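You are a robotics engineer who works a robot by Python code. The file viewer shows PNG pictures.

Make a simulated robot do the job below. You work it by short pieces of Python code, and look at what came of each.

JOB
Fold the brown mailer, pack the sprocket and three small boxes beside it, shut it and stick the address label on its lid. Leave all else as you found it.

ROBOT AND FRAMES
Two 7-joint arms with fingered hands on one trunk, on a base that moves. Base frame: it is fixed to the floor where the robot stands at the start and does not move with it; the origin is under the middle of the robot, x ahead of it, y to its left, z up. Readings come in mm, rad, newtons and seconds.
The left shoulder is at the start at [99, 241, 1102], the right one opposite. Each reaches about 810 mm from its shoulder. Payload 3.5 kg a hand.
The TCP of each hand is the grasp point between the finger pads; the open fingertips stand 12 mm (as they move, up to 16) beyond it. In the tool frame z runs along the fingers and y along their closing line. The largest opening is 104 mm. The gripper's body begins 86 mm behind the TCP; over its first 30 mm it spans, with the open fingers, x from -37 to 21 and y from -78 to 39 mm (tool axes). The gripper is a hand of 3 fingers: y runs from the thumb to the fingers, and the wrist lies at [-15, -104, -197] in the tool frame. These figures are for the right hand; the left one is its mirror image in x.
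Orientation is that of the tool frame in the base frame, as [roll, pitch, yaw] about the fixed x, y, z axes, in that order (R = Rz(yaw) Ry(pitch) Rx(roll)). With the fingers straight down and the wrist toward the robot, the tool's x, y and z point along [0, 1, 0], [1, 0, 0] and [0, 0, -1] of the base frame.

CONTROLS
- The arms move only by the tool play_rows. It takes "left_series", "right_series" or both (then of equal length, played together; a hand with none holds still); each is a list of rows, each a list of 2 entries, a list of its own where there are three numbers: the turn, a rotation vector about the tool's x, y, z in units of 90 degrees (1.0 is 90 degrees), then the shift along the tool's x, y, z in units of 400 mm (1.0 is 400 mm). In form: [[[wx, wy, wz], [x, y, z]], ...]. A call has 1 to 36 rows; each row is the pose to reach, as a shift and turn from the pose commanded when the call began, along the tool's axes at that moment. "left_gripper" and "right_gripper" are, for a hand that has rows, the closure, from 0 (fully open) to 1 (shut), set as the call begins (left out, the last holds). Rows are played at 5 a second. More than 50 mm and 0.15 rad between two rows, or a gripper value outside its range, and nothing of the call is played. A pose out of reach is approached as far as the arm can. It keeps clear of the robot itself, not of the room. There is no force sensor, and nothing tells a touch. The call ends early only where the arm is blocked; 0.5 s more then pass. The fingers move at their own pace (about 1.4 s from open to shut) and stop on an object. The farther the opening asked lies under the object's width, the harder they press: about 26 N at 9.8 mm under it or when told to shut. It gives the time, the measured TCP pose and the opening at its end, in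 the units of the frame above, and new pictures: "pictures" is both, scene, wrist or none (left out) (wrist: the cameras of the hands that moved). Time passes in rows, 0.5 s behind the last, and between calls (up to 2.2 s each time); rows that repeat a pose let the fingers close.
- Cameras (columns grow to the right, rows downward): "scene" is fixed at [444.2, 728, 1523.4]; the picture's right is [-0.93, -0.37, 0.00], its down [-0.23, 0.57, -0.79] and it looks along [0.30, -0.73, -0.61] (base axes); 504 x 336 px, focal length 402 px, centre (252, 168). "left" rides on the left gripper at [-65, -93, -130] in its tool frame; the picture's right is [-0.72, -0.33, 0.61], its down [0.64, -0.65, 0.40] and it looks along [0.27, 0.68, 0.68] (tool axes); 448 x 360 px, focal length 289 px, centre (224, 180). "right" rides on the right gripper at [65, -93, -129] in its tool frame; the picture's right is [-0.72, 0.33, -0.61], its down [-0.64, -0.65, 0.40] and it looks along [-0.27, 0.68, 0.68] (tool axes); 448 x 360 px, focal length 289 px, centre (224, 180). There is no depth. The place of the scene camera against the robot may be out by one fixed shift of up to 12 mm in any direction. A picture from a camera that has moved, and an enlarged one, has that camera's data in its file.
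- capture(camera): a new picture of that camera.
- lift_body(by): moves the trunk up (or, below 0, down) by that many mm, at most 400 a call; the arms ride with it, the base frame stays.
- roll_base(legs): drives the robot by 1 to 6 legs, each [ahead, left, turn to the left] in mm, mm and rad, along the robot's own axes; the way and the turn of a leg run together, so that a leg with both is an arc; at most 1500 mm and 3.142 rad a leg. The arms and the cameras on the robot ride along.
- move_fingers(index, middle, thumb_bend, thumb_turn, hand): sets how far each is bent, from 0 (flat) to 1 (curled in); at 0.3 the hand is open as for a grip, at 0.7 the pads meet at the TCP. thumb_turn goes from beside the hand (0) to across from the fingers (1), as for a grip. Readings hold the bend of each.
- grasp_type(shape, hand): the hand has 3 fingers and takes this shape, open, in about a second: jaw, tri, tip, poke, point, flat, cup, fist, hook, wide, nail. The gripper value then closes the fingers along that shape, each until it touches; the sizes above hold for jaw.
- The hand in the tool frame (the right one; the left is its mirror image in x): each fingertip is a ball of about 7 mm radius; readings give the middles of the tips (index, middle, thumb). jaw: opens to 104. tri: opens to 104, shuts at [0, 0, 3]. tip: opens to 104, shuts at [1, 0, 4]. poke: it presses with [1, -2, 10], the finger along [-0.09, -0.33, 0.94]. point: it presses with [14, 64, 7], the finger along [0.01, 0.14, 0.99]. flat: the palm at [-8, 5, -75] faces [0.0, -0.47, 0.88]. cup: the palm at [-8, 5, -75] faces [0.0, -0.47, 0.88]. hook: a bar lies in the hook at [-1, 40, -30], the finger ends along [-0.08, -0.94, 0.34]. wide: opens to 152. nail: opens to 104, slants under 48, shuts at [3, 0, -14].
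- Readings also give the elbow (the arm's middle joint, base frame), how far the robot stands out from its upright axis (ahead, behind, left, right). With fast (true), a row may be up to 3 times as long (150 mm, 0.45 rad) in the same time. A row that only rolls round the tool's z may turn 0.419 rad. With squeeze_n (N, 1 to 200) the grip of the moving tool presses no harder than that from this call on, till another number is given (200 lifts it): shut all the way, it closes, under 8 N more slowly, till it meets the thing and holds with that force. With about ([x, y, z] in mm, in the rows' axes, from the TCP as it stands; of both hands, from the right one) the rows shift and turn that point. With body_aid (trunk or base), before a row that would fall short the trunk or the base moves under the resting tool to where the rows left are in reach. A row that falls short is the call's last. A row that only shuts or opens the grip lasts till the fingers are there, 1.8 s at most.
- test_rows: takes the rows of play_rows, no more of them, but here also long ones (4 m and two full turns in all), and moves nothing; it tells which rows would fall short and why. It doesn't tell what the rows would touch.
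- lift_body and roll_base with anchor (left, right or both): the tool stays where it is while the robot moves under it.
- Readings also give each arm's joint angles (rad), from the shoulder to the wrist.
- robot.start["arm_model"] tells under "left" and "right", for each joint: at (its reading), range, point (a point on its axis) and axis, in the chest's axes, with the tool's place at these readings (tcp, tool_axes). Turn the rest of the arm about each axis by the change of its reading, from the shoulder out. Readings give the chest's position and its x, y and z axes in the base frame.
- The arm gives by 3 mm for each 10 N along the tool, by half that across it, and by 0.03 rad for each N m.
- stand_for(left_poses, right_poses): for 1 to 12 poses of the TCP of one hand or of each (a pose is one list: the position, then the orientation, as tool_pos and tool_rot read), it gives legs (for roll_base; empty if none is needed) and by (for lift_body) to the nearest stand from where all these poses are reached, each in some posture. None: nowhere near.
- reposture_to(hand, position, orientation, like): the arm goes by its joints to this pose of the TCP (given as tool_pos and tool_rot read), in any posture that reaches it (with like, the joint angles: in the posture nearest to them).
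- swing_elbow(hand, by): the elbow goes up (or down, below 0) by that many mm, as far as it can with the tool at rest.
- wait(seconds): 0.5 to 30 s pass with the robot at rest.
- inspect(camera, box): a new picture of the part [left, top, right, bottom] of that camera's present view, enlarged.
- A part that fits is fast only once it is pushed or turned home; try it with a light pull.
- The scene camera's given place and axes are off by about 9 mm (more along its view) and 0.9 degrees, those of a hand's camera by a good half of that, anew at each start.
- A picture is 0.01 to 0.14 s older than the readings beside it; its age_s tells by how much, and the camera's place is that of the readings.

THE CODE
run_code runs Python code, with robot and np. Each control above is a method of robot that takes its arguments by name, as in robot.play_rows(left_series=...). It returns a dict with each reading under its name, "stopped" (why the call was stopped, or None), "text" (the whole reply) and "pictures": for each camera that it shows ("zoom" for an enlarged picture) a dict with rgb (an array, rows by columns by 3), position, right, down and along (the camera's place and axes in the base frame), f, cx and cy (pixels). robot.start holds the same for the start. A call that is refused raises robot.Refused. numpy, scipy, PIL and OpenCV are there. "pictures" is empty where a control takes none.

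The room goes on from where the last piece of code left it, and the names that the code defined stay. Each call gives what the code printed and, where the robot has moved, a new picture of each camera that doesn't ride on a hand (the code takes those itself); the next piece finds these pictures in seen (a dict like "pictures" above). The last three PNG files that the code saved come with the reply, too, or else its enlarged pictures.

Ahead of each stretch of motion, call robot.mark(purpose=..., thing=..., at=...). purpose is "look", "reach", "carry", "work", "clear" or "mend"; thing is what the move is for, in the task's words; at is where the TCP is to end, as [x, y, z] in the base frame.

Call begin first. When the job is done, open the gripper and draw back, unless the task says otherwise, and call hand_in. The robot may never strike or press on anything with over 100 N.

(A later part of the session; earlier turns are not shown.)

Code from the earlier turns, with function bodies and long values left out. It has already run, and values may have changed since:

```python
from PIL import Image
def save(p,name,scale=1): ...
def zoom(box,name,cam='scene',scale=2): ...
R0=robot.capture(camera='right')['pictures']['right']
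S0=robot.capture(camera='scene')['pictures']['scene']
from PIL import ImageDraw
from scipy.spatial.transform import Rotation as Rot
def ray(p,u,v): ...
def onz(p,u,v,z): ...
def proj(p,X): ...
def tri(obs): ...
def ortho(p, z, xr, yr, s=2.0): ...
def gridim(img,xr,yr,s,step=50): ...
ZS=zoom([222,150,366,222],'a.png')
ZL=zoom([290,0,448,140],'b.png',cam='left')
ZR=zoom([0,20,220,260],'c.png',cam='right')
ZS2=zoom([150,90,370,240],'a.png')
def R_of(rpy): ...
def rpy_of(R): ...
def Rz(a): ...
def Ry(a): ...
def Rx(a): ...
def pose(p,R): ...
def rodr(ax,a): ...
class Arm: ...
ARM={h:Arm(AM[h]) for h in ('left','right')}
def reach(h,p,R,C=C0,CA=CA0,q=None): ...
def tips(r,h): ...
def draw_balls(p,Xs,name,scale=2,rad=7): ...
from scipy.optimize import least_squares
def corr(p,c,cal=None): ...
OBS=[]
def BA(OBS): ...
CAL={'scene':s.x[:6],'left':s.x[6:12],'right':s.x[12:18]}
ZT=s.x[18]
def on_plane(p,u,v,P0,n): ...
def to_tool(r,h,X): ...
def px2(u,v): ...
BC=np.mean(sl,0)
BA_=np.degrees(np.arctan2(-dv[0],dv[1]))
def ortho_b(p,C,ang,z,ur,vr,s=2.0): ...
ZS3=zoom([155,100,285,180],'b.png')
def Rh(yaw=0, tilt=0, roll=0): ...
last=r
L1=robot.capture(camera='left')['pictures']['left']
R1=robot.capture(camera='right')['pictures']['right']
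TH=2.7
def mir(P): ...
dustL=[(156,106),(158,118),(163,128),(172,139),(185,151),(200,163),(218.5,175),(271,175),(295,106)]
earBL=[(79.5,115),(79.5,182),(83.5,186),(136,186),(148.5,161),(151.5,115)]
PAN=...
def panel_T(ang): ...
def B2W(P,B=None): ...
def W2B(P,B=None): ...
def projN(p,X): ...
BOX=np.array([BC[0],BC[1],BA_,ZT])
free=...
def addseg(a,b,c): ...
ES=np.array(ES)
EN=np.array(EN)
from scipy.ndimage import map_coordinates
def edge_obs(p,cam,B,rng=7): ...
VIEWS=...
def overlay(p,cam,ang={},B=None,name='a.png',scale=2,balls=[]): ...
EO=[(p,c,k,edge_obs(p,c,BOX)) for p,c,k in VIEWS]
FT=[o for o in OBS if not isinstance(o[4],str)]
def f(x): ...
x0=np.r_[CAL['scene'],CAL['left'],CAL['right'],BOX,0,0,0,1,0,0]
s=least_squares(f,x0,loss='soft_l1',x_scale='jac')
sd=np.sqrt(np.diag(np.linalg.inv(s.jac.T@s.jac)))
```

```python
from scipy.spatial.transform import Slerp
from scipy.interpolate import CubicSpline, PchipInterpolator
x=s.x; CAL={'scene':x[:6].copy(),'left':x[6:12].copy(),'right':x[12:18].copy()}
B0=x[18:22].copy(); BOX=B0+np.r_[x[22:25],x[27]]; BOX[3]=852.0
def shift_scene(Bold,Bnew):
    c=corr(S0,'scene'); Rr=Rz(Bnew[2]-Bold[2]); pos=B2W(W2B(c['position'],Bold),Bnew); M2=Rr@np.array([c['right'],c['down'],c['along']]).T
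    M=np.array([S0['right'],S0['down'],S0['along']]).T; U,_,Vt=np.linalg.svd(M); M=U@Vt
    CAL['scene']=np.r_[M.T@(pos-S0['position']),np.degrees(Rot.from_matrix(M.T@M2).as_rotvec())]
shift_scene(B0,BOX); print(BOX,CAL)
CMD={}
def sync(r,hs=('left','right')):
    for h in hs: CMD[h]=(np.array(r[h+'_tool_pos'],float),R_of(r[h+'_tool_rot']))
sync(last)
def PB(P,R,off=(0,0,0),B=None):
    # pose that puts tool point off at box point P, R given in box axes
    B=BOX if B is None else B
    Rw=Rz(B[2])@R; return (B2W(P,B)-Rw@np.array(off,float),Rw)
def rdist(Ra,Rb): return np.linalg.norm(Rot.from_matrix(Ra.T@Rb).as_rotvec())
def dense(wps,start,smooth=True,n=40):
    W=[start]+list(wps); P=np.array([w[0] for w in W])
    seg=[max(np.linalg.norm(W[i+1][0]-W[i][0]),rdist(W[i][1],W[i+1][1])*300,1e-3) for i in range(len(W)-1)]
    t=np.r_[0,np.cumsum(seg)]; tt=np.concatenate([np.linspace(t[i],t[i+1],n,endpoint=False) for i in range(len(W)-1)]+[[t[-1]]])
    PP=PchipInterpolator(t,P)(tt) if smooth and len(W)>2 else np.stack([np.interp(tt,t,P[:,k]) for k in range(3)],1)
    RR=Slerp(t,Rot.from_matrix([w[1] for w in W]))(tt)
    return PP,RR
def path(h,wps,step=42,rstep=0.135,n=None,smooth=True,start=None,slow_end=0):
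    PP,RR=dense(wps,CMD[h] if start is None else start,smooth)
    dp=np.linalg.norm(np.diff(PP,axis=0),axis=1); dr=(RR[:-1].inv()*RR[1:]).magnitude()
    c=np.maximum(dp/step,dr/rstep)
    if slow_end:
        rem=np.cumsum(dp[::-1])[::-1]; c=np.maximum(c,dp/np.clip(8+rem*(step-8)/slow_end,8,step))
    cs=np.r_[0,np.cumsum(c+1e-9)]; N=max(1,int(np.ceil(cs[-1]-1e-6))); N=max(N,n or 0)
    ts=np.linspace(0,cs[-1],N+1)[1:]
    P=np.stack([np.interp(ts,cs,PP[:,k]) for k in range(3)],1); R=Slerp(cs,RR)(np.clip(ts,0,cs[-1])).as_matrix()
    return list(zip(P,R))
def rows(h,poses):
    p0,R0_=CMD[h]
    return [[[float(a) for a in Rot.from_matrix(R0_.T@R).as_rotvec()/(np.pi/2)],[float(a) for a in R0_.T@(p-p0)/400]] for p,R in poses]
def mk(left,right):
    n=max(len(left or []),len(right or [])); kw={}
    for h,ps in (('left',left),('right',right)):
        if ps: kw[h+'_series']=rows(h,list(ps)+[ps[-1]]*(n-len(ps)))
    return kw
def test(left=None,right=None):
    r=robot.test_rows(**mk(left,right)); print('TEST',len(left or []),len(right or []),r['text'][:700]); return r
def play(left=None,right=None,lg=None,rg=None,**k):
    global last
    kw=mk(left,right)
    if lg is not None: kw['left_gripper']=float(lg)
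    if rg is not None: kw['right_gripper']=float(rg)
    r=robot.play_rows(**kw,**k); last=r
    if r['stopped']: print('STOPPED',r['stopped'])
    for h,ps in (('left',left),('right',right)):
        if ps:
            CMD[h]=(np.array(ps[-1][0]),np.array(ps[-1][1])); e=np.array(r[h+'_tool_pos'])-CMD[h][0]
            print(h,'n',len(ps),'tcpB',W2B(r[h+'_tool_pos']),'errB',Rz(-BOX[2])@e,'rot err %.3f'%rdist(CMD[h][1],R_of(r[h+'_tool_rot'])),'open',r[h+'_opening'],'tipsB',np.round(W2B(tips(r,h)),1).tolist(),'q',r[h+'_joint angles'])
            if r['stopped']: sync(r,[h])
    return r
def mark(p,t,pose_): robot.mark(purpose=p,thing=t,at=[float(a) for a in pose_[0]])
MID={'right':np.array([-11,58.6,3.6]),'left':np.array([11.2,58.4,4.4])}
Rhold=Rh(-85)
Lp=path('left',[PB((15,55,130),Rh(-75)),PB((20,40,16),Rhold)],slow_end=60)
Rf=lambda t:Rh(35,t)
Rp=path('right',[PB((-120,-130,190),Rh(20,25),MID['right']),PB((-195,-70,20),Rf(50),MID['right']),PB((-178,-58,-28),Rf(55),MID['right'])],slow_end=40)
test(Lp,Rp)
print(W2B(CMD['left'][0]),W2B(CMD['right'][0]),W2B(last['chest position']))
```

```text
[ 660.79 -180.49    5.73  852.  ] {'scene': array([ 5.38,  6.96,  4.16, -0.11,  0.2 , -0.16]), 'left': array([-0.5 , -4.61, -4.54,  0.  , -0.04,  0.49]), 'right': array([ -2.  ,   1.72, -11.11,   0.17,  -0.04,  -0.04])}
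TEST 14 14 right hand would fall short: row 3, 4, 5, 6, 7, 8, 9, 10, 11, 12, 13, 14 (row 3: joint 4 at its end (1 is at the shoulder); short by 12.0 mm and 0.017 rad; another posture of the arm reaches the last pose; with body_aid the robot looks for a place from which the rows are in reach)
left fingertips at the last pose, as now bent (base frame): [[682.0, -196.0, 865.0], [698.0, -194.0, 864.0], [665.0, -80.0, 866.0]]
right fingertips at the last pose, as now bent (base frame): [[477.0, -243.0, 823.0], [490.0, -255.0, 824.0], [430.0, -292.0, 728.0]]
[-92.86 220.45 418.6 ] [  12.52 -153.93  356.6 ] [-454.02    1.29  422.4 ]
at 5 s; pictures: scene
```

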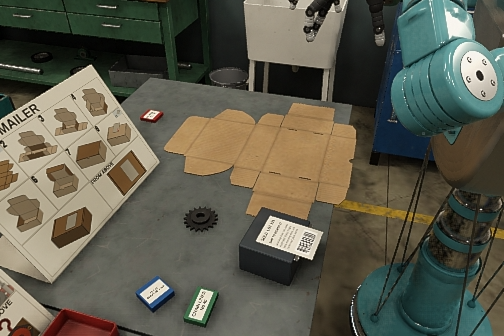

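```python
def chk(h,poses,r=None,every=1,q=None):
    r=last if r is None else r
    C=np.array(r['chest position']);CA=np.array(r['chest axes']).T; U,_,Vt=np.linalg.svd(CA);CA=U@Vt; q=r[h+'_joint angles'] if q is None else q; out=[]
    for i,(p,R) in enumerate(poses):
        q,e,a=ARM[h].ik(CA.T@(p-C),CA.T@R,q,it=40); rg=ARM[h].rng; m=np.minimum(q-rg[:,0],rg[:,1]-q); P=ARM[h].fk(q)[2]
        if i%every==0 or i==len(poses)-1: print(i,'tcp',np.round(W2B(p)),'wrist',np.round(W2B(C+CA@P[5])),'elb',np.round(W2B(C+CA@P[3])),'q',q,'m%.2f j%d'%(m.min(),m.argmin()+1),'ERR %.0f %.0f'%(e,a) if e>2 or a>1 else '')
    return q
Rp=path('right',[PB((-40,-150,170),Rh(20,5),MID['right']),PB((-165,-100,35),Rh(38,32),MID['right']),PB((-178,-68,-28),Rh(42,52),MID['right'])],slow_end=40)
def frontarc(phi,r,v,R): return PB((-76.5-r*np.cos(np.radians(phi)),v,-1.3+r*np.sin(np.radians(phi))),R,MID['right'])
arc=[PB((-139,-40,-30),Rh(42,54),MID['right']),PB((-139,-40,-5),Rh(42,54),MID['right'])]+[frontarc(ph,r_,-40,Rh(42,t)) for ph,r_,t in [(15,62,52),(35,61,45),(55,60,35),(75,60,24),(95,60,12),(110,60,5)]]
Ap=path('right',arc,step=14,rstep=0.09,start=Rp[-1])
chk('right',Rp+Ap,every=2); test(Lp,Rp+Ap);
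```

```text
0 tcp [  -7. -158.  322.] wrist [-112. -181.  517.] elb [-190. -418.  391.] q [ 1.46  0.72 -1.    2.1   1.03 -1.78  1.08] m0.23 j6 
2 tcp [ -47. -162.  252.] wrist [-155. -199.  444.] elb [-231. -463.  388.] q [ 1.44  0.93 -1.24  2.33  0.95 -1.5   1.16] m0.18 j4 
4 tcp [ -89. -161.  183.] wrist [-197. -213.  372.] elb [-265. -484.  359.] q [ 1.27  1.04 -1.38  2.48  0.69 -1.32  1.17] m0.03 j4 
6 tcp [-138. -153.  120.] wrist [-239. -235.  275.] elb [-317. -500.  319.] q [ 0.9   1.14 -1.46  2.48  0.16 -0.99  1.2 ] m0.03 j4 ERR 24 2
8 tcp [-189. -138.   60.] wrist [-326. -244.  200.] elb [-382. -505.  285.] q [ 0.4   1.17 -1.44  2.47 -0.6  -0.83  1.4 ] m0.04 j4 
10 tcp [-214. -119.   -7.] wrist [-360. -255.   93.] elb [-422. -484.  242.] q [ 0.1   1.03 -1.33  2.11 -1.43 -0.63  1.94] m0.40 j4 
12 tcp [-215.  -93.  -60.] wrist [-368. -248.  -10.] elb [-401. -437.  193.] q [ 0.21  0.81 -1.54  1.65 -1.98 -0.9   2.47] m0.53 j7 
14 tcp [-203.  -78.  -73.] wrist [-357. -236.  -36.] elb [-376. -414.  180.] q [ 0.32  0.71 -1.69  1.51 -1.96 -1.03  2.52] m0.48 j7 
16 tcp [-182.  -62.  -75.] wrist [-335. -221.  -41.] elb [-358. -399.  174.] q [ 0.39  0.65 -1.73  1.45 -1.91 -1.03  2.53] m0.47 j7 
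18 tcp [-174.  -57.  -57.] wrist [-328. -216.  -26.] elb [-352. -404.  180.] q [ 0.42  0.67 -1.73  1.52 -1.88 -1.01  2.49] m0.51 j7 
20 tcp [-173.  -58.  -31.] wrist [-326. -216.    8.] elb [-356. -424.  193.] q [ 0.41  0.75 -1.68  1.7  -1.81 -0.91  2.38] m0.62 j7 
22 tcp [-166.  -61.   -5.] wrist [-315. -215.   62.] elb [-368. -447.  210.] q [ 0.37  0.85 -1.53  1.93 -1.57 -0.69  2.13] m0.59 j4 
24 tcp [-155.  -65.   17.] wrist [-293. -209.  119.] elb [-369. -458.  222.] q [ 0.36  0.9  -1.38  2.12 -0.98 -0.56  1.6 ] m0.39 j4 
26 tcp [-142.  -68.   35.] wrist [-264. -199.  170.] elb [-334. -460.  239.] q [ 0.55  0.92 -1.43  2.24 -0.39 -0.68  1.2 ] m0.28 j4 
28 tcp [-127.  -70.   47.] wrist [-230. -183.  211.] elb [-297. -451.  252.] q [ 0.74  0.87 -1.44  2.27  0.05 -0.84  0.96] m0.24 j4 
30 tcp [-107.  -71.   54.] wrist [-187. -163.  241.] elb [-262. -432.  262.] q [ 0.88  0.79 -1.41  2.2   0.4  -1.    0.8 ] m0.31 j4 
TEST 14 31 right hand would fall short: row 6, 7, 8, 9, 10, 11, 12, 13 (row 6: joint 4 at its end (1 is at the shoulder); short by 21.0 mm and 0.052 rad; another posture of the arm reaches the last pose; with body_aid the robot looks for a place from which the rows are in reach)
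left fingertips at the last pose, as now bent (base frame): [[682.0, -196.0, 865.0], [698.0, -194.0, 864.0], [665.0, -80.0, 866.0]]
right fingertips at the last pose, as now bent (base frame): [[596.0, -215.0, 907.0], [609.0, -225.0, 906.0], [522.0, -305.0, 898.0]]
at 5 s; pictures: scene
```

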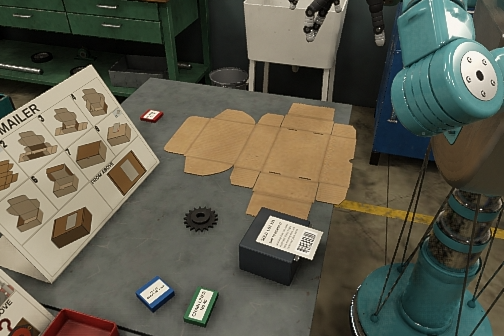

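```python
def hand_pts(h,g=0.0,tipsT=None):
    # spheres (tool frame) for the right hand; g = closure of the jaw
    def L(a,b): return np.array(a)*(1-g)+np.array(b)*g
    ch={'i':[((12,30,-80),10),(L((9,54,-38),(9,31,-32)),9),(L((7,59,-12),(7,16,-9)),8),(L((6,58.5,3.4),(6,7,4)),7)],
        'm':[((-15,32,-85),10),(L((-14,61,-42),(-14,36,-35)),9),(L((-12,63,-12),(-12,18,-9)),8),(L((-11,58.6,3.6),(-11,7,4)),7)],
        't':[((0,-28,-85),17),(L((0,-40,-52),(0,-28,-50)),13),(L((0,-52,-19),(0,-19,-16)),9),(L((0,-59.7,2.2),(0,-8,3)),7.5)],
        'palm1':[((8,22,-88),17),((5,-10,-103),19),((0,-40,-122),22)],'palm2':[((-12,22,-88),17),((-12,-10,-103),19),((-15,-40,-122),22)],
        'wrist':[((-15,-58,-140),34),((-15,-80,-168),34),((-15,-104,-197),50)],'cam':[((65,-96,-133),17),((65,-103,-146),18),((30,-85,-155),10)]}
    P=[];r=[];nm=[]
    for k,c in ch.items():
        for (a,ra),(b,rb) in zip(c[:-1],c[1:]):
            for t in np.linspace(0,1,6): P.append(np.array(a)*(1-t)+np.array(b)*t); r.append(ra*(1-t)+rb*t); nm.append(k)
    P=np.array(P,float)
    if h=='left': P[:,0]*=-1
    return P,np.array(r),nm
from matplotlib.path import Path as MPath
def dist_panel(Pb,n,T):
    Q=(Pb-T[n][1])@T[n][0]; poly=np.array(PAN[n][3],float); ins=MPath(poly).contains_points(Q[:,:2])
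    a=poly;b=np.roll(poly,-1,0); ab=b-a; t=np.clip((((Q[:,None,:2]-a)*ab).sum(-1))/(ab*ab).sum(-1),0,1)
    d2=np.linalg.norm(Q[:,None,:2]-(a+t[...,None]*ab),axis=-1).min(1); d2[ins]=0
    return np.hypot(d2,np.maximum(np.abs(Q[:,2]+TH/2)-TH/2,0))
BW=BOX.copy()  # fixed frame of the table (the blank's first place)
OBST={'table':((-125,-330,-35),(700,650,-TH)),'disp':((-100,310,-3),(45,450,95))}
def dist_box(P,lo,hi): return np.linalg.norm(np.maximum(np.maximum(np.array(lo)-P,P-np.array(hi)),0),axis=1)
def clear(h,poses,ang={},g=0,thr=12,other=None,every=1):
    P,r,nm=hand_pts(h,g)
    for i,(p,R) in enumerate(poses):
        if i%every and i!=len(poses)-1: continue
        A=ang[i] if isinstance(ang,list) else ang; T=panel_T(A); Pw=p+P@R.T; Pb=W2B(Pw); o=[]
        ds={n:dist_panel(Pb,n,T)-r for n in PAN}; ds.update({n:dist_box(W2B(Pw,BW),*b)-r for n,b in OBST.items()})
        if other is not None:
            oh='left' if h=='right' else 'right'; op=other[0][min(i,len(other[0])-1)]; P2,r2,_=hand_pts(oh,other[1]); P2=op[0]+P2@op[1].T
            ds['hand']=(np.linalg.norm(Pw[:,None]-P2[None],axis=-1)-r2).min(1)-r
        for n,d in ds.items():
            if d.min()<thr: o.append('%s/%s %.0f'%(n,nm[d.argmin()],d.min()))
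        if o: print(h[0],i,o)
Rp=path('right',[PB((10,-150,190),Rh(15,18),MID['right']),PB((-80,-120,105),Rh(30,38),MID['right']),PB((-165,-85,30),Rh(38,48),MID['right']),PB((-176,-68,-30),Rh(42,54),MID['right'])],slow_end=40)
Ap=path('right',arc,step=14,rstep=0.09,start=Rp[-1])
test(Lp,Rp+Ap); clear('right',Rp,thr=25,other=(Lp,0)); clear('left',Lp,thr=25); clear('right',Ap,thr=12,other=(Lp[-1:],0))
```

```text
Traceback (most recent call last):
  File "code20", line 17, in <module>
    from matplotlib.path import Path as MPath
ModuleNotFoundError: No module named 'matplotlib'
at 5 s; pictures: none, as the robot has not moved
```

```python
def inpoly(Q,poly):
    a=poly;b=np.roll(poly,-1,0); x=Q[:,0:1];y=Q[:,1:2]
    c=((a[:,1]>y)!=(b[:,1]>y))&(x<(b[:,0]-a[:,0])*(y-a[:,1])/(b[:,1]-a[:,1]+1e-12)+a[:,0])
    return c.sum(1)%2==1
def dist_panel(Pb,n,T):
    Q=(Pb-T[n][1])@T[n][0]; poly=np.array(PAN[n][3],float); ins=inpoly(Q,poly)
    a=poly;b=np.roll(poly,-1,0); ab=b-a; t=np.clip((((Q[:,None,:2]-a)*ab).sum(-1))/(ab*ab).sum(-1),0,1)
    d2=np.linalg.norm(Q[:,None,:2]-(a+t[...,None]*ab),axis=-1).min(1); d2[ins]=0
    return np.hypot(d2,np.maximum(np.abs(Q[:,2]+TH/2)-TH/2,0))
BW=BOX.copy()  # fixed frame of the table (the blank's first place)
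OBST={'table':((-125,-330,-35),(700,650,-TH)),'disp':((-100,310,-3),(45,450,95))}
def dist_box(P,lo,hi): return np.linalg.norm(np.maximum(np.maximum(np.array(lo)-P,P-np.array(hi)),0),axis=1)
def clear(h,poses,ang={},g=0,thr=12,other=None,every=1):
    for i,(p,R) in enumerate(poses):
        if i%every and i!=len(poses)-1: continue
        P,r,nm=hand_pts(h,g[i] if isinstance(g,list) else g)
        A=ang[i] if isinstance(ang,list) else ang; T=panel_T(A); Pw=p+P@R.T; Pb=W2B(Pw); o=[]
        ds={n:dist_panel(Pb,n,T)-r for n in PAN}; ds.update({n:dist_box(W2B(Pw,BW),*b)-r for n,b in OBST.items()})
        if other is not None:
            oh='left' if h=='right' else 'right'; op=other[0][min(i,len(other[0])-1)]; P2,r2,_=hand_pts(oh,other[1]); P2=op[0]+P2@op[1].T
            ds['hand']=(np.linalg.norm(Pw[:,None]-P2[None],axis=-1)-r2).min(1)-r
        for n,d in ds.items():
            if d.min()<thr: o.append('%s/%s %.0f'%(n,nm[d.argmin()],d.min()))
        if o: print(h[0],i,o)
Rp=path('right',[PB((10,-150,190),Rh(15,18),MID['right']),PB((-80,-120,105),Rh(30,38),MID['right']),PB((-165,-85,30),Rh(38,48),MID['right']),PB((-176,-68,-30),Rh(42,54),MID['right'])],slow_end=40)
Ap=path('right',arc,step=14,rstep=0.09,start=Rp[-1])
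test(Lp,Rp+Ap); clear('right',Rp,thr=25,other=(Lp,0)); clear('left',Lp,thr=25); clear('right',Ap,thr=12,other=(Lp[-1:],0))
```

```text
TEST 14 31 every row is in reach
left fingertips at the last pose, as now bent (base frame): [[682.0, -196.0, 865.0], [698.0, -194.0, 864.0], [665.0, -80.0, 866.0]]
right fingertips at the last pose, as now bent (base frame): [[596.0, -215.0, 907.0], [609.0, -225.0, 906.0], [522.0, -305.0, 898.0]]
r 11 ['front/m 11']
r 12 ['front/m 19']
r 13 ['front/m 24']
l 12 ['base/m 17', 'sideL/t 24', 'table/m 20']
l 13 ['base/m 5', 'sideL/t 16', 'table/m 8']
r 1 ['front/m 8']
r 2 ['front/m 0']
r 3 ['front/m -7', 'table/m 7']
r 4 ['front/m -8', 'table/m 7']
r 5 ['front/m -4', 'table/m 7']
r 6 ['front/m 8']
at 5 s; pictures: scene
```

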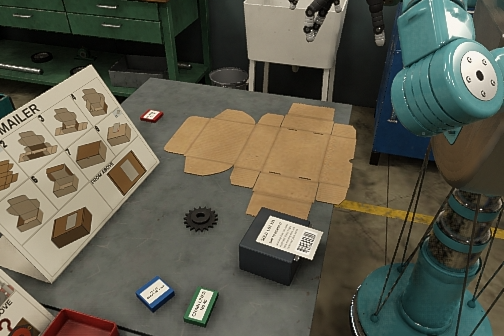

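```python
Lp=path('left',[PB((15,55,130),Rh(-75)),PB((20,40,8.5),Rhold)],slow_end=60)
Rp=path('right',[PB((10,-150,190),Rh(15,18),MID['right']),PB((-80,-120,112),Rh(30,38),MID['right']),PB((-170,-85,32),Rh(38,48),MID['right']),PB((-174,-66,-26),Rh(42,54),MID['right']),PB((-139,-40,-32),Rh(42,54),MID['right'])],slow_end=50)
mark('reach','brown mailer',Rp[-1])
r=play(Lp,Rp); print(r['chest position'])
def look(cams=('left','right'),ang={},ov=True):
    out={}
    for c,n in zip(cams,('a.png','b.png','c.png')):
        p=robot.capture(camera=c)['pictures'][c]; out[c]=p
        if ov: overlay(p,c,ang,name=n,balls=np.vstack([tips(last,'left'),tips(last,'right')]))
        else: save(p,n,2)
    return out
V=look()
```

```text
left n 14 tcpB [19.93 40.3  11.2 ] errB [-0.07  0.3   2.7 ] rot err 0.014 open 103.3 tipsB [[19.4, -17.7, 9.1], [35.9, -17.2, 8.1], [14.2, 98.8, 8.2]] q [1.028, 0.33, -1.216, 1.15, 1.501, -0.984, -0.922]
right n 15 tcpB [-176.16  -58.13  -77.  ] errB [-2.04 -1.31  0.29] rot err 0.003 open 103.6 tipsB [[-152.9, -28.6, -31.8], [-141.1, -41.2, -31.7], [-200.8, -80.6, -126.6]] q [0.182, 0.618, -1.377, 1.405, -2.197, -0.873, 2.67]
[207.3, -222.1, 1274.9]
at 9 s; pictures: scene, a.png, b.png
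```

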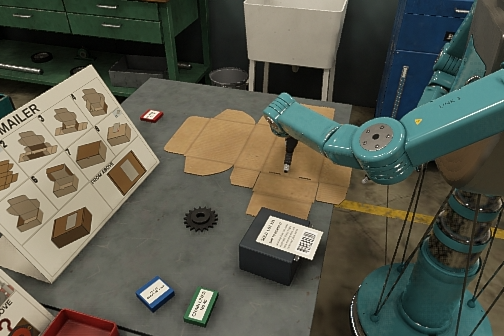

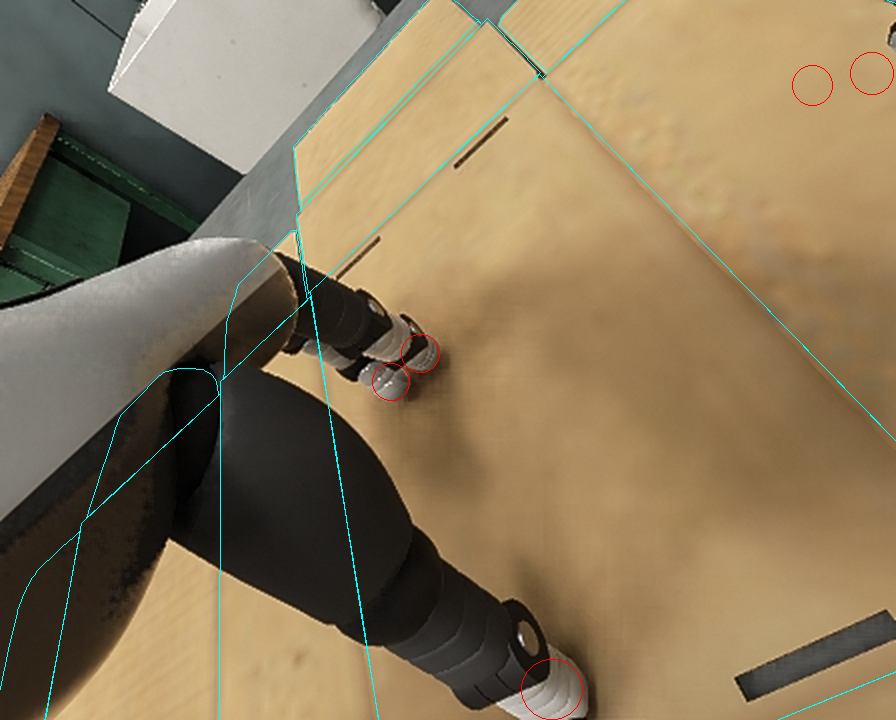

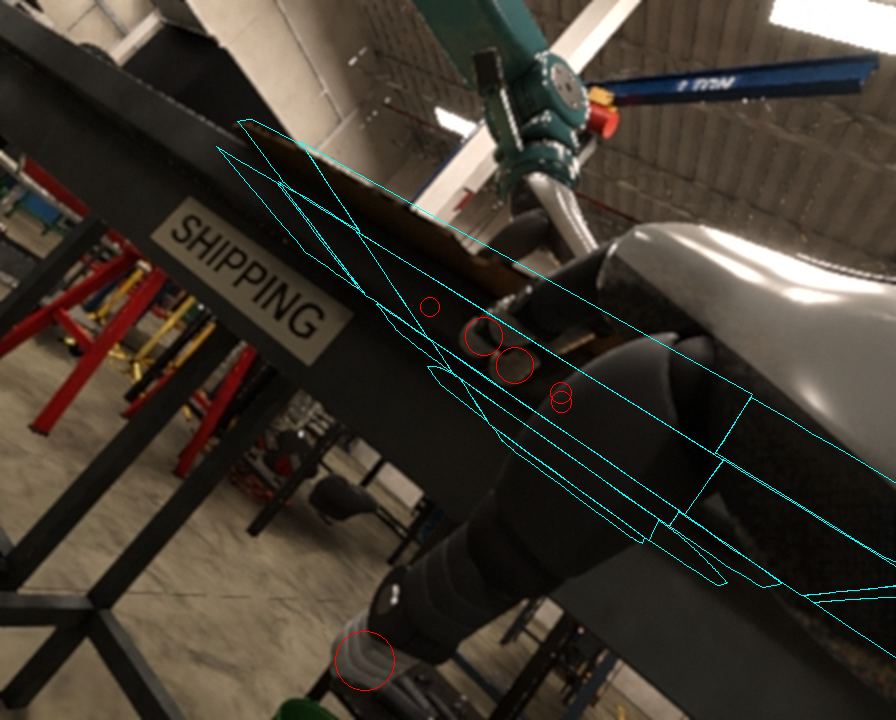

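```python
BOX[3]=852.8; BW=BOX.copy()
arc=[PB((-138,-40,-5),Rh(42,54),MID['right'])]+[frontarc(ph,r_,-40,Rh(42,t)) for ph,r_,t in [(15,60,52),(35,59,45),(55,59,35),(75,59,24),(95,59,14),(110,59,10)]]
Ap=path('right',arc,step=14,rstep=0.09)
mark('work','brown mailer',Ap[-1])
r=play(right=Ap); print(W2B(r['left_tool_pos']))
V=look(ang={'front':118})
```

```text
right n 13 tcpB [-110.5   -69.84   48.4 ] errB [-3.47  1.02  0.89] rot err 0.014 open 103.7 tipsB [[-72.2, -25.9, 55.6], [-58.9, -36.9, 55.3], [-153.3, -109.5, 35.5]] q [0.833, 0.834, -1.443, 2.217, 0.25, -0.881, 0.867]
[18.52 39.24 10.2 ]
at 12 s; pictures: scene, a.png, b.png
```

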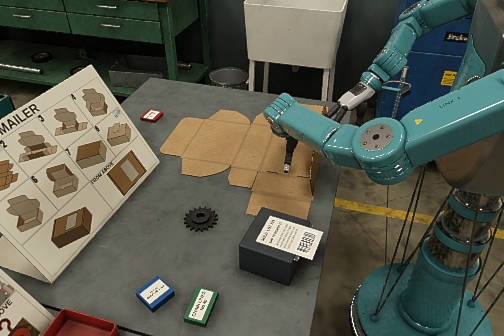

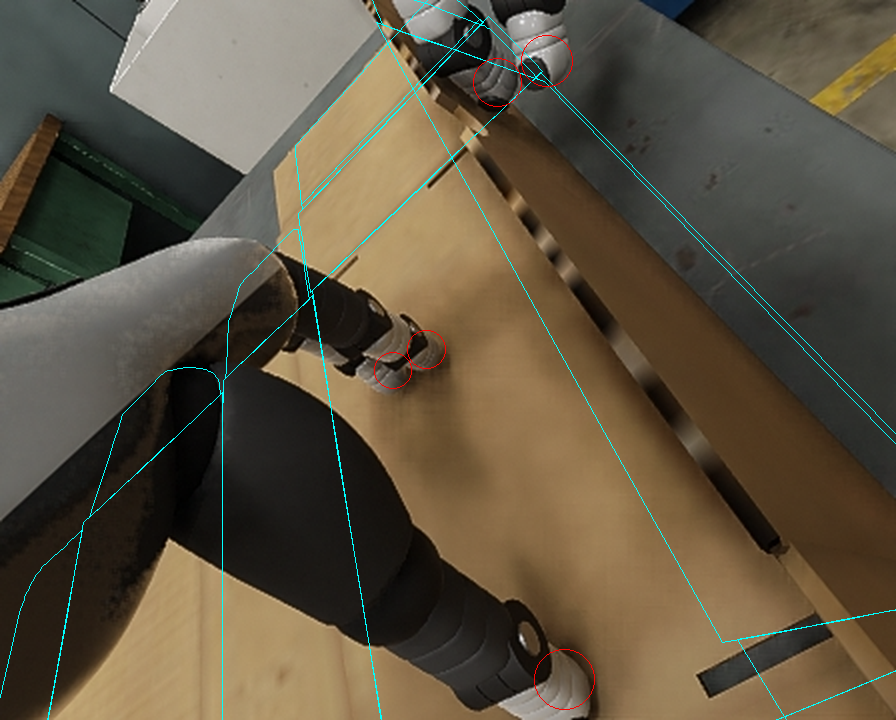

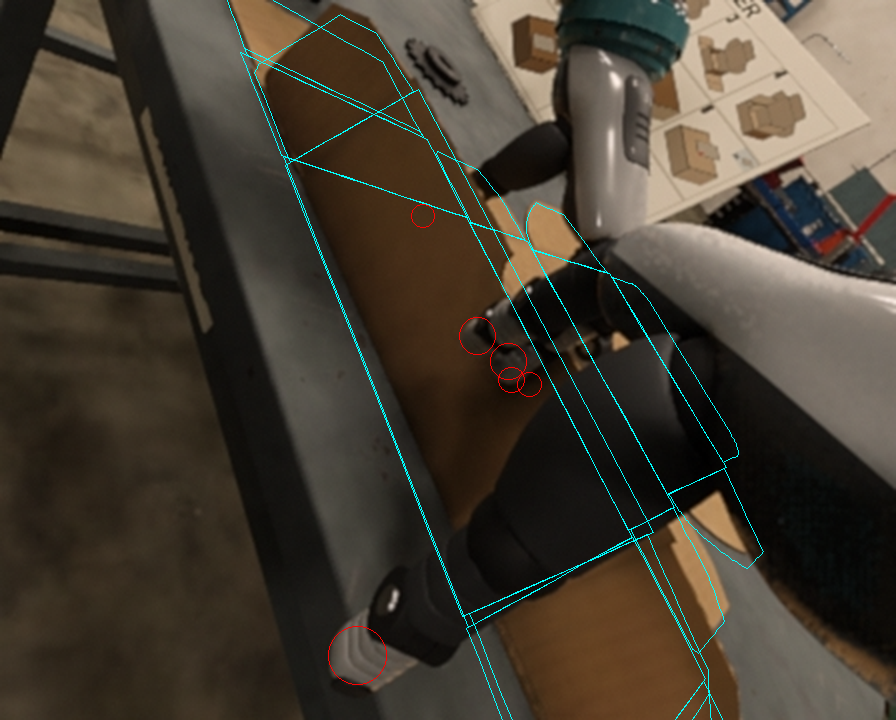

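```python
def fit(obs,free_ang,ang0,fitpose=True,B=None,prior=None):
    # obs: (pic,cam,u,v in 2x px,panel,(u,v[,w])) or with a pair of points for 'lies on this line'
    B=(BOX if B is None else B).copy()
    def f(x):
        Bx=B+np.r_[x[:3],0]*fitpose; A=dict(ang0); A.update(dict(zip(free_ang,x[3:]))); T=panel_T(A); r=[]
        for p,c,u,v,n,P in obs:
            cc=corr(p,c); o,d=ray(cc,u/2,v/2); P=np.array(P,float)
            if P.shape[-1]==2: P=np.concatenate([P,np.zeros(P.shape[:-1]+(1,))],-1)
            X=B2W(P@T[n][0].T+T[n][1],Bx)
            if X.ndim==1: e=(X-o)-d*((X-o)@d); r+=[e@cc['right'],e@cc['down']]
            else: nn=np.cross(X[1]-X[0],d); r+=[(X[0]-o)@nn/np.linalg.norm(nn)]
        return np.r_[r,x[:3]*0.01,(x[3:]-[ang0.get(k,0) for k in free_ang])*0.005]
    s=least_squares(f,np.r_[0,0,0,[ang0.get(k,0) for k in free_ang]],loss='soft_l1')
    A=dict(ang0); A.update(dict(zip(free_ang,np.round(s.x[3:],1)))); Bx=B+np.r_[s.x[:3],0]*fitpose
    print('B',Bx,'in table frame',W2B([Bx[0],Bx[1],Bx[3]],BW),Bx[2]-BW[2],{k:float(A[k]) for k in free_ang},'res',s.fun[:-3-len(free_ang)] if len(free_ang) else s.fun[:-3]); return Bx,A
l=V['left']; rr=V['right']
Bx,A=fit([(l,'left',703,686,'base',(-24,111.5)),(l,'left',430,185,'base',(-24,-111.5)),(l,'left',357,258,'base',(24,-111.5)),(l,'left',275,171,'rollR',(70.5,-278.5)),(l,'left',778,546,'front',(-154,115,-1.3)),(l,'left',468,135,'front',(-154,10,-1.3))],['front'],{'front':105})
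print(last['left_fingertips'],last['right_fingertips'])
overlay(rr,'right',A,Bx,'b.png'); overlay(l,'left',A,Bx,'a.png')
z=robot.inspect(camera='scene',box=[150,90,370,240])['pictures']['zoom']; overlay(z,'scene',A,Bx,'c.png')
```

```text
B [ 673.95 -180.65    7.97  852.8 ] in table frame [13.08 -1.48  0.  ] 2.2430775501336777 {'front': 102.7} res [ 0.03 -0.1  -0.78  1.27  1.33 -1.16 -0.83 -0.34  0.11  0.36  0.14 -0.06]
[[-5.9, 57.7, 2.9], [10.7, 62.1, 3.3], [-1.2, -58.9, 2.9]] [[6.3, 58.3, 3.4], [-10.8, 60.5, 4.1], [-0.1, -59.7, 2.2]]
at 12 s; pictures: b.png, a.png, c.png
```

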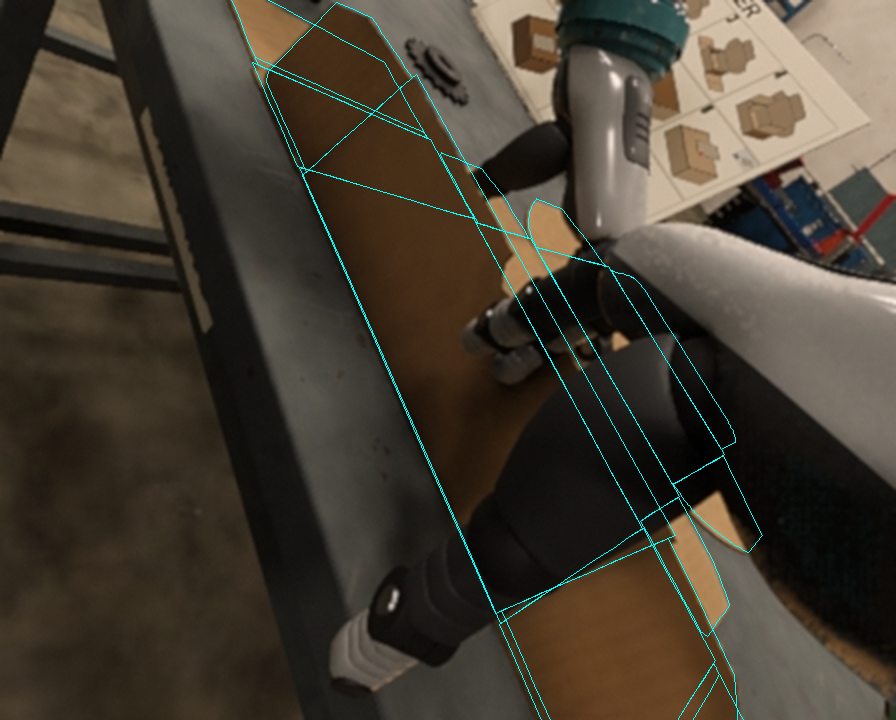

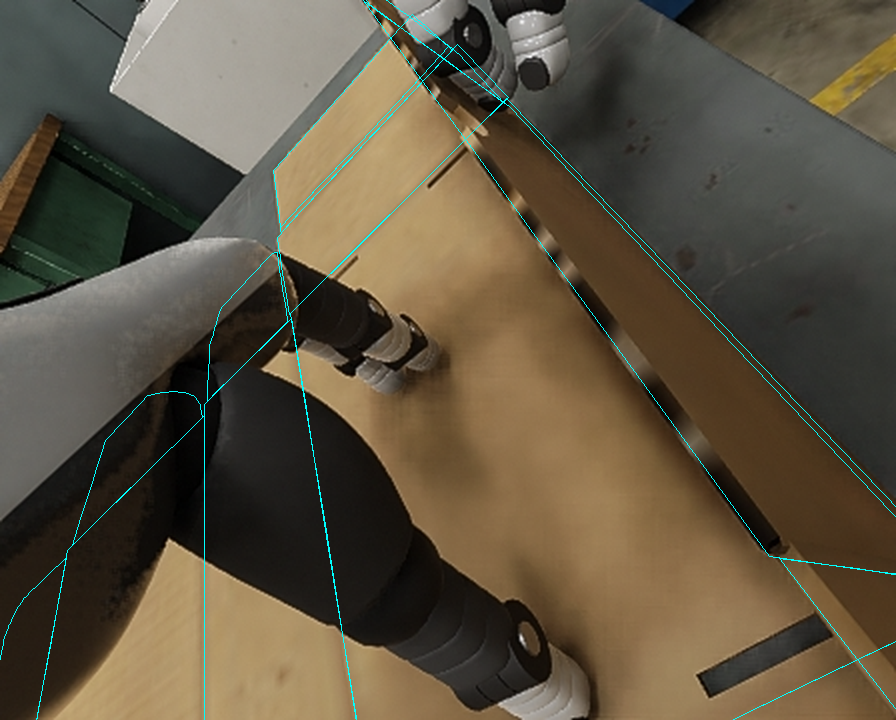

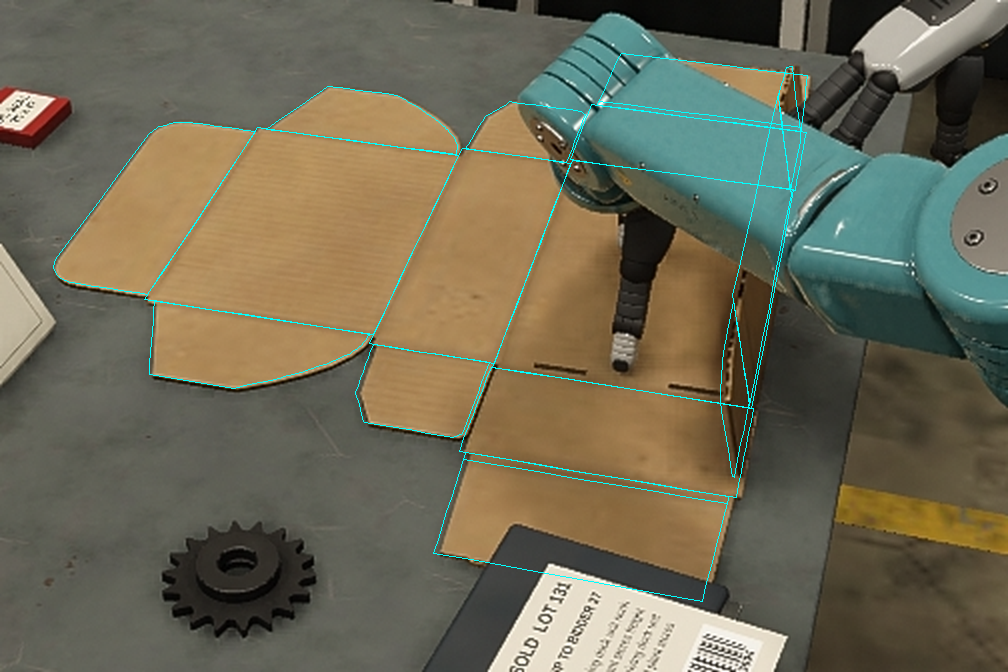

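```python
BOX=Bx.copy()
p,R=CMD['left']; Lp=[(p-[0,0,4],R),(p-[0,0,7],R)]
Ap=path('right',[frontarc(104,59,-40,Rh(42,10)),frontarc(116,59,-40,Rh(42,10))],step=8)
Ap=[CMD['right']]*2+Ap
mark('work','brown mailer',Ap[-1])
r=play(Lp,Ap)
V=look(('left',),ang={'front':120})
Ap=path('right',[frontarc(90,60,-42,Rh(42,10)),frontarc(55,72,-50,Rh(42,10))],step=20)
mark('clear','brown mailer',Ap[-1])
r=play(right=Ap)
V2={c:robot.capture(camera=c)['pictures'][c] for c in ('left','right')}
overlay(V2['left'],'left',{'front':90},name='b.png'); overlay(V2['right'],'right',{'front':90},name='c.png')
```

```text
left n 2 tcpB [ 8.89 39.3   9.6 ] errB [ 0.35 -1.87  8.9 ] rot err 0.031 open 98.0 tipsB [[6.0, -18.7, 8.4], [23.6, -20.2, 7.5], [6.1, 98.8, 6.8]] q [1.019, 0.325, -1.208, 1.141, 1.506, -0.972, -0.941]
right n 6 tcpB [-105.12  -68.23   47.3 ] errB [-3.77  2.62  2.2 ] rot err 0.011 open 103.4 tipsB [[-66.7, -24.4, 54.4], [-55.1, -36.0, 53.7], [-148.0, -107.8, 34.5]] q [0.892, 0.838, -1.454, 2.135, 0.358, -0.784, 0.784]
right n 4 tcpB [-169.52  -79.62   48.8 ] errB [-1.01  1.24 -2.25] rot err 0.004 open 103.7 tipsB [[-130.6, -36.2, 55.6], [-116.9, -48.9, 56.7], [-212.9, -118.7, 36.2]] q [0.764, 0.937, -1.466, 2.346, 0.164, -0.885, 0.887]
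at 16 s; pictures: scene, a.png, b.png, c.png
```

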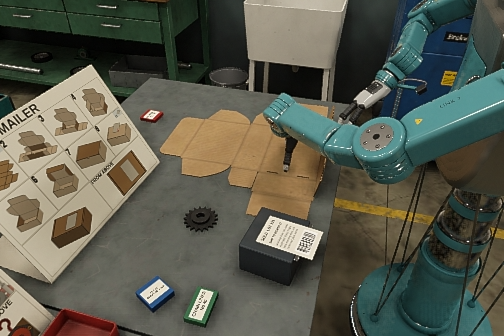

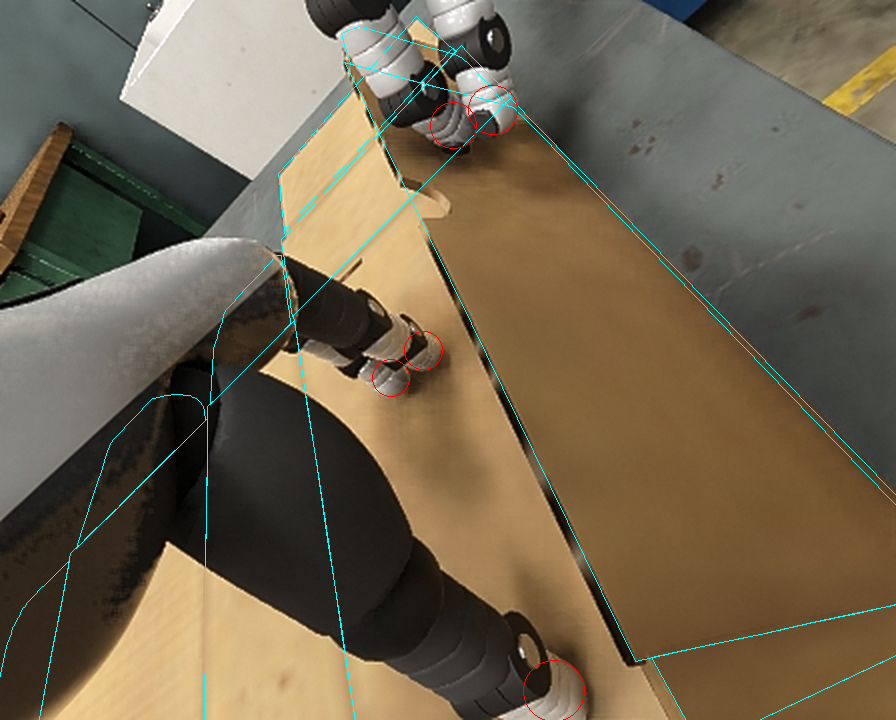

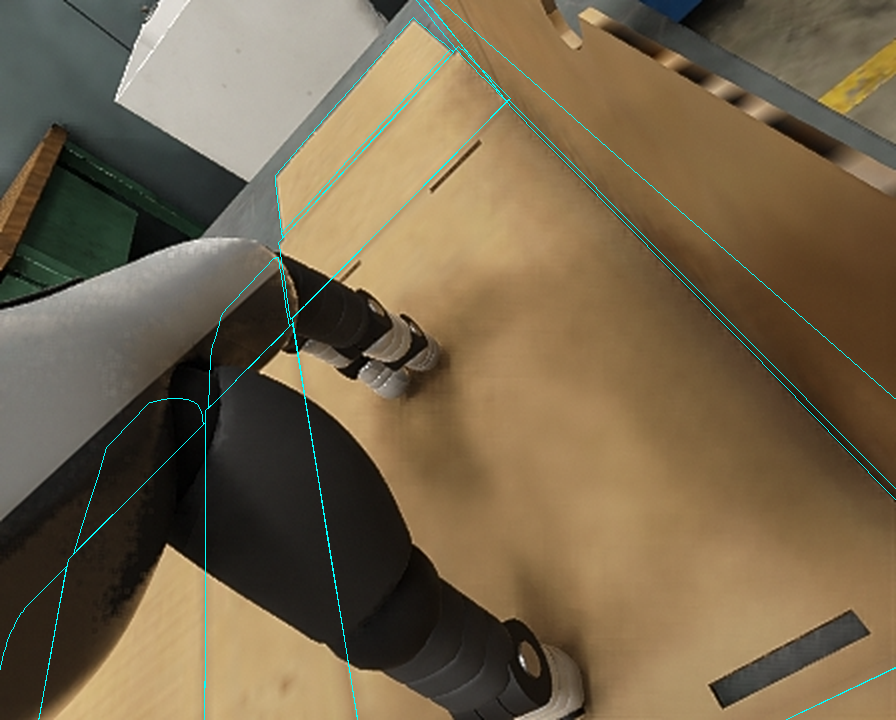

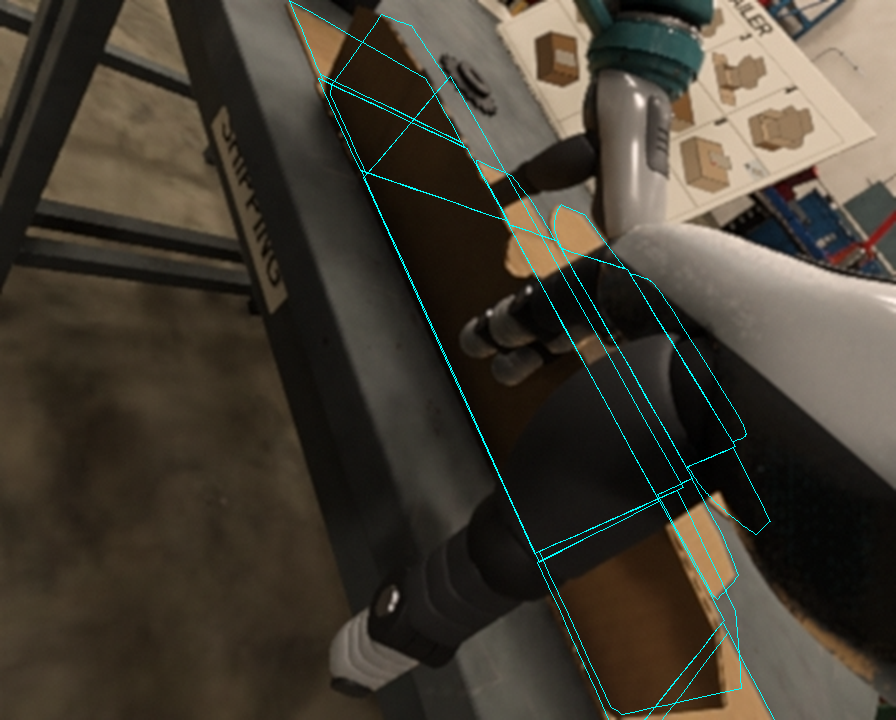

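```python
l=V2['left']
Bx,A=fit([(l,'left',716,695,'base',(-24,111.5)),(l,'left',861,621,'base',(-56,111.5)),(l,'left',432,190,'base',(-24,-111.5)),(l,'left',480,143,'base',(-56,-111.5)),(l,'left',360,263,'base',(24,-111.5)),(l,'left',277,178,'rollR',(70.5,-278.5)),(l,'left',580,22,'front',(-154,10,0)),(l,'left',890,194,'front',[(-154,0,0),(-154,100,0)])],['front'],{'front':80})
r=robot.capture(camera='left'); save(r['pictures']['left'],'a.png',2)
z=robot.inspect(camera='scene',box=[270,110,370,230])['pictures']['zoom']; overlay(z,'scene',A,Bx,'c.png')
```

```text
B [ 674.29 -180.49    8.13  852.8 ] in table frame [13.44 -1.35  0.  ] 2.400164192070986 {'front': 78.4} res [ 0.35  0.77  0.54  0.42 -1.19  0.68 -0.17 -0.72  0.3  -1.12 -1.82 -0.66 -0.04 -0.78 -0.27]
at 19 s; pictures: a.png, c.png
```

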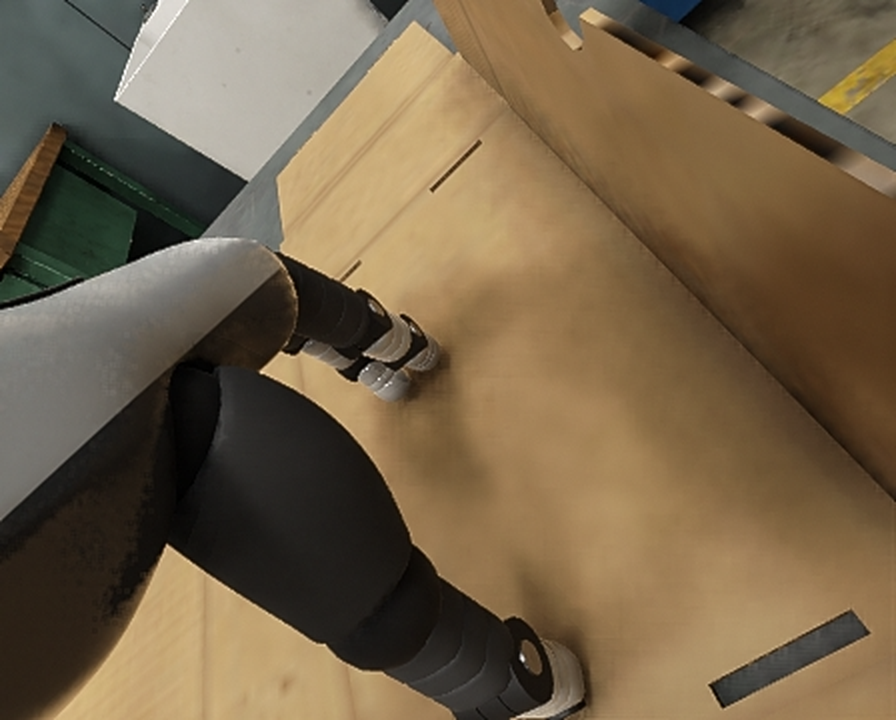

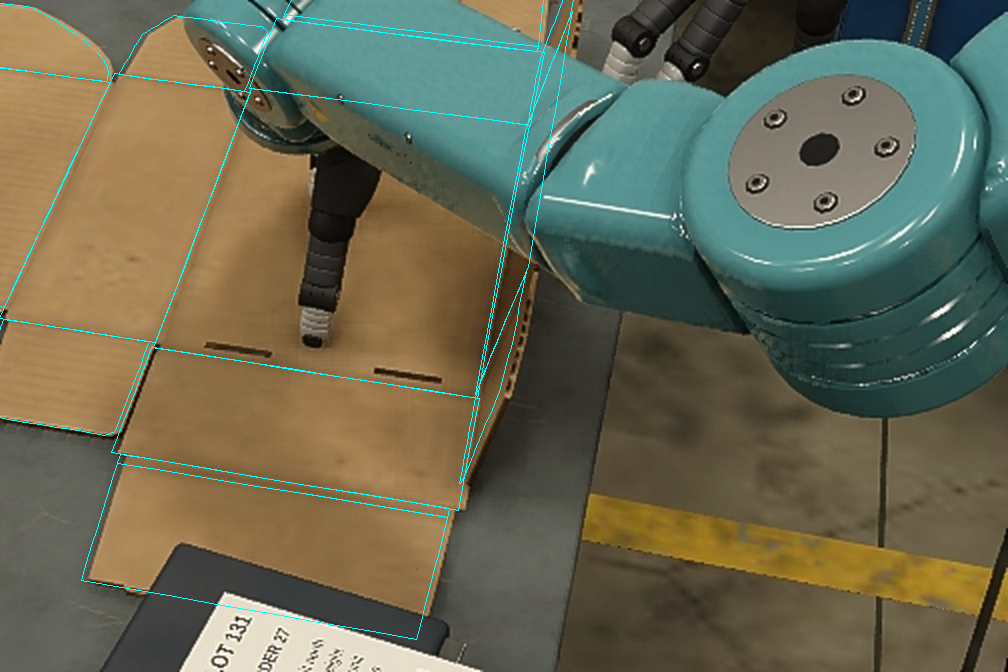

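```python
BOX=Bx.copy(); ANG={'front':78}
Ap=path('right',[frontarc(85,61,-42,Rh(42,10)),frontarc(110,59,-40,Rh(42,10)),frontarc(122,59,-40,Rh(42,10)),frontarc(131,59,-40,Rh(42,10))],step=18,slow_end=30)
clear('right',Ap[-1:],{'front':136},thr=25,other=([(np.array(last['left_tool_pos']),CMD['left'][1])],0)); clear('left',[(np.array(last['left_tool_pos']),CMD['left'][1])],{'front':136},thr=25)
mark('work','brown mailer',Ap[-1])
r=play(right=Ap)
V=look(('left',),ang={'front':135})
```

```text
r 0 ['front/m -3', 'table/t 19']
l 0 ['base/m -0', 'front/i 14', 'sideL/t 16', 'table/m 3']
right n 6 tcpB [-91.08 -69.84  38.8 ] errB [-2.57  1.02  2.2 ] rot err 0.011 open 103.1 tipsB [[-52.5, -26.2, 46.2], [-43.2, -40.6, 44.7], [-134.2, -109.4, 26.0]] q [0.916, 0.813, -1.473, 2.063, 0.372, -0.738, 0.777]
at 21 s; pictures: scene, a.png
```

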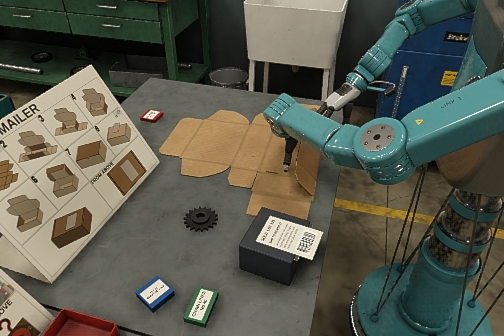

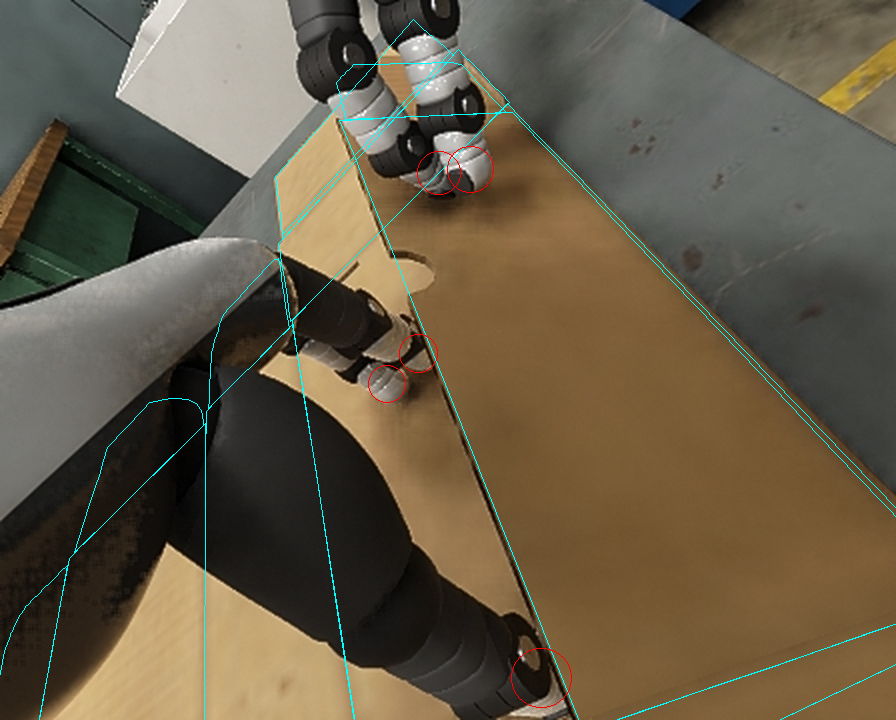

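```python
IDX={'right':np.array([6.3,58.3,3.4]),'left':np.array([-5.9,57.7,2.9])}
FNG={h:(MID[h]+IDX[h])/2 for h in MID}
def touch(h,n,ang,uv,R,off,g=0,gap=0,parts='im',side=-1):
    # pose with tool point off over flat point uv of panel n, on its outer face (side=-1), the given parts just touching
    T=panel_T(ang); Rn,tn=T[n]; nn=Rn[:,2]*side; P0=Rn@np.array([uv[0],uv[1],-TH/2])+tn
    P,r,nm=hand_pts(h,g); sel=np.array([k in parts for k in nm]); P=P[sel]; r=r[sel]
    for d in np.arange(60,-5,-0.25):
        Pb=P0+nn*d+(P-np.array(off))@R.T
        if (dist_panel(Pb,n,T)-r).min()<=gap: break
    return PB(P0+nn*d,R,off)
ANG={'front':90}
w=[frontarc(100,60,-42,Rh(42,10)),PB((-102,-62,58),Rh(40,10),MID['right']),PB((-104,-130,52),Rh(35,8),MID['right'])]
Ap=path('right',w+[touch('right','earFR',dict(ANG,earFR=0),(-122,-168),Rh(30,5),FNG['right'],gap=6)],step=30)
ea=[touch('right','earFR',dict(ANG,earFR=e),(-122,-168),Rh(y,5),FNG['right']) for e,y in [(10,32),(35,42),(60,55),(85,70),(110,85),(125,95),(139,102)]]
Ep=path('right',ea,step=18,start=Ap[-1],slow_end=20)
def lhold(): return ([(np.array(last['left_tool_pos']),CMD['left'][1])],0)
test(right=Ap+Ep); clear('right',Ap,ANG,thr=10); clear('right',Ep[-1:],dict(ANG,earFR=137),thr=30,other=lhold())
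print([np.round(W2B(p+R@FNG['right'])).tolist() for p,R in Ep])
```

```text
TEST 0 18 every row is in reach
right fingertips at the last pose, as now bent (base frame): [[648.0, -271.0, 897.0], [663.0, -264.0, 896.0], [694.0, -380.0, 888.0]]
r 0 ['front/i -7']
r 1 ['front/m -4']
r 6 ['earFR/m 6']
r 0 ['front/i 26', 'earFR/i -2', 'sideR/t 28', 'stripR/t 28', 'rollR/t 28']
[[-83.0, -170.0, 44.0], [-68.0, -168.0, 44.0], [-55.0, -165.0, 44.0], [-42.0, -158.0, 44.0], [-33.0, -147.0, 44.0], [-27.0, -137.0, 44.0], [-23.0, -126.0, 44.0], [-22.0, -114.0, 44.0], [-23.0, -104.0, 44.0], [-26.0, -94.0, 44.0], [-31.0, -84.0, 44.0]]
at 24 s; pictures: scene
```

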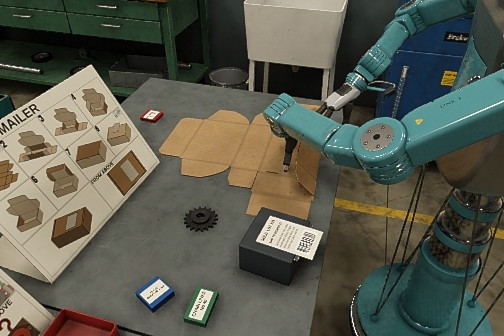

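```python
mark('work','brown mailer',Ep[-1])
r=play(right=Ap+Ep)
V=look(ang=dict(ANG,earFR=136))
```

```text
right n 18 tcpB [ -19.7  -140.13   44.2 ] errB [1.41 1.96 1.66] rot err 0.009 open 104.0 tipsB [[-38.1, -84.4, 46.3], [-25.0, -64.2, 50.5], [-7.0, -198.2, 36.8]] q [1.255, 0.6, -1.543, 1.166, 2.128, -1.112, -1.534]
at 29 s; pictures: scene, a.png, b.png
```

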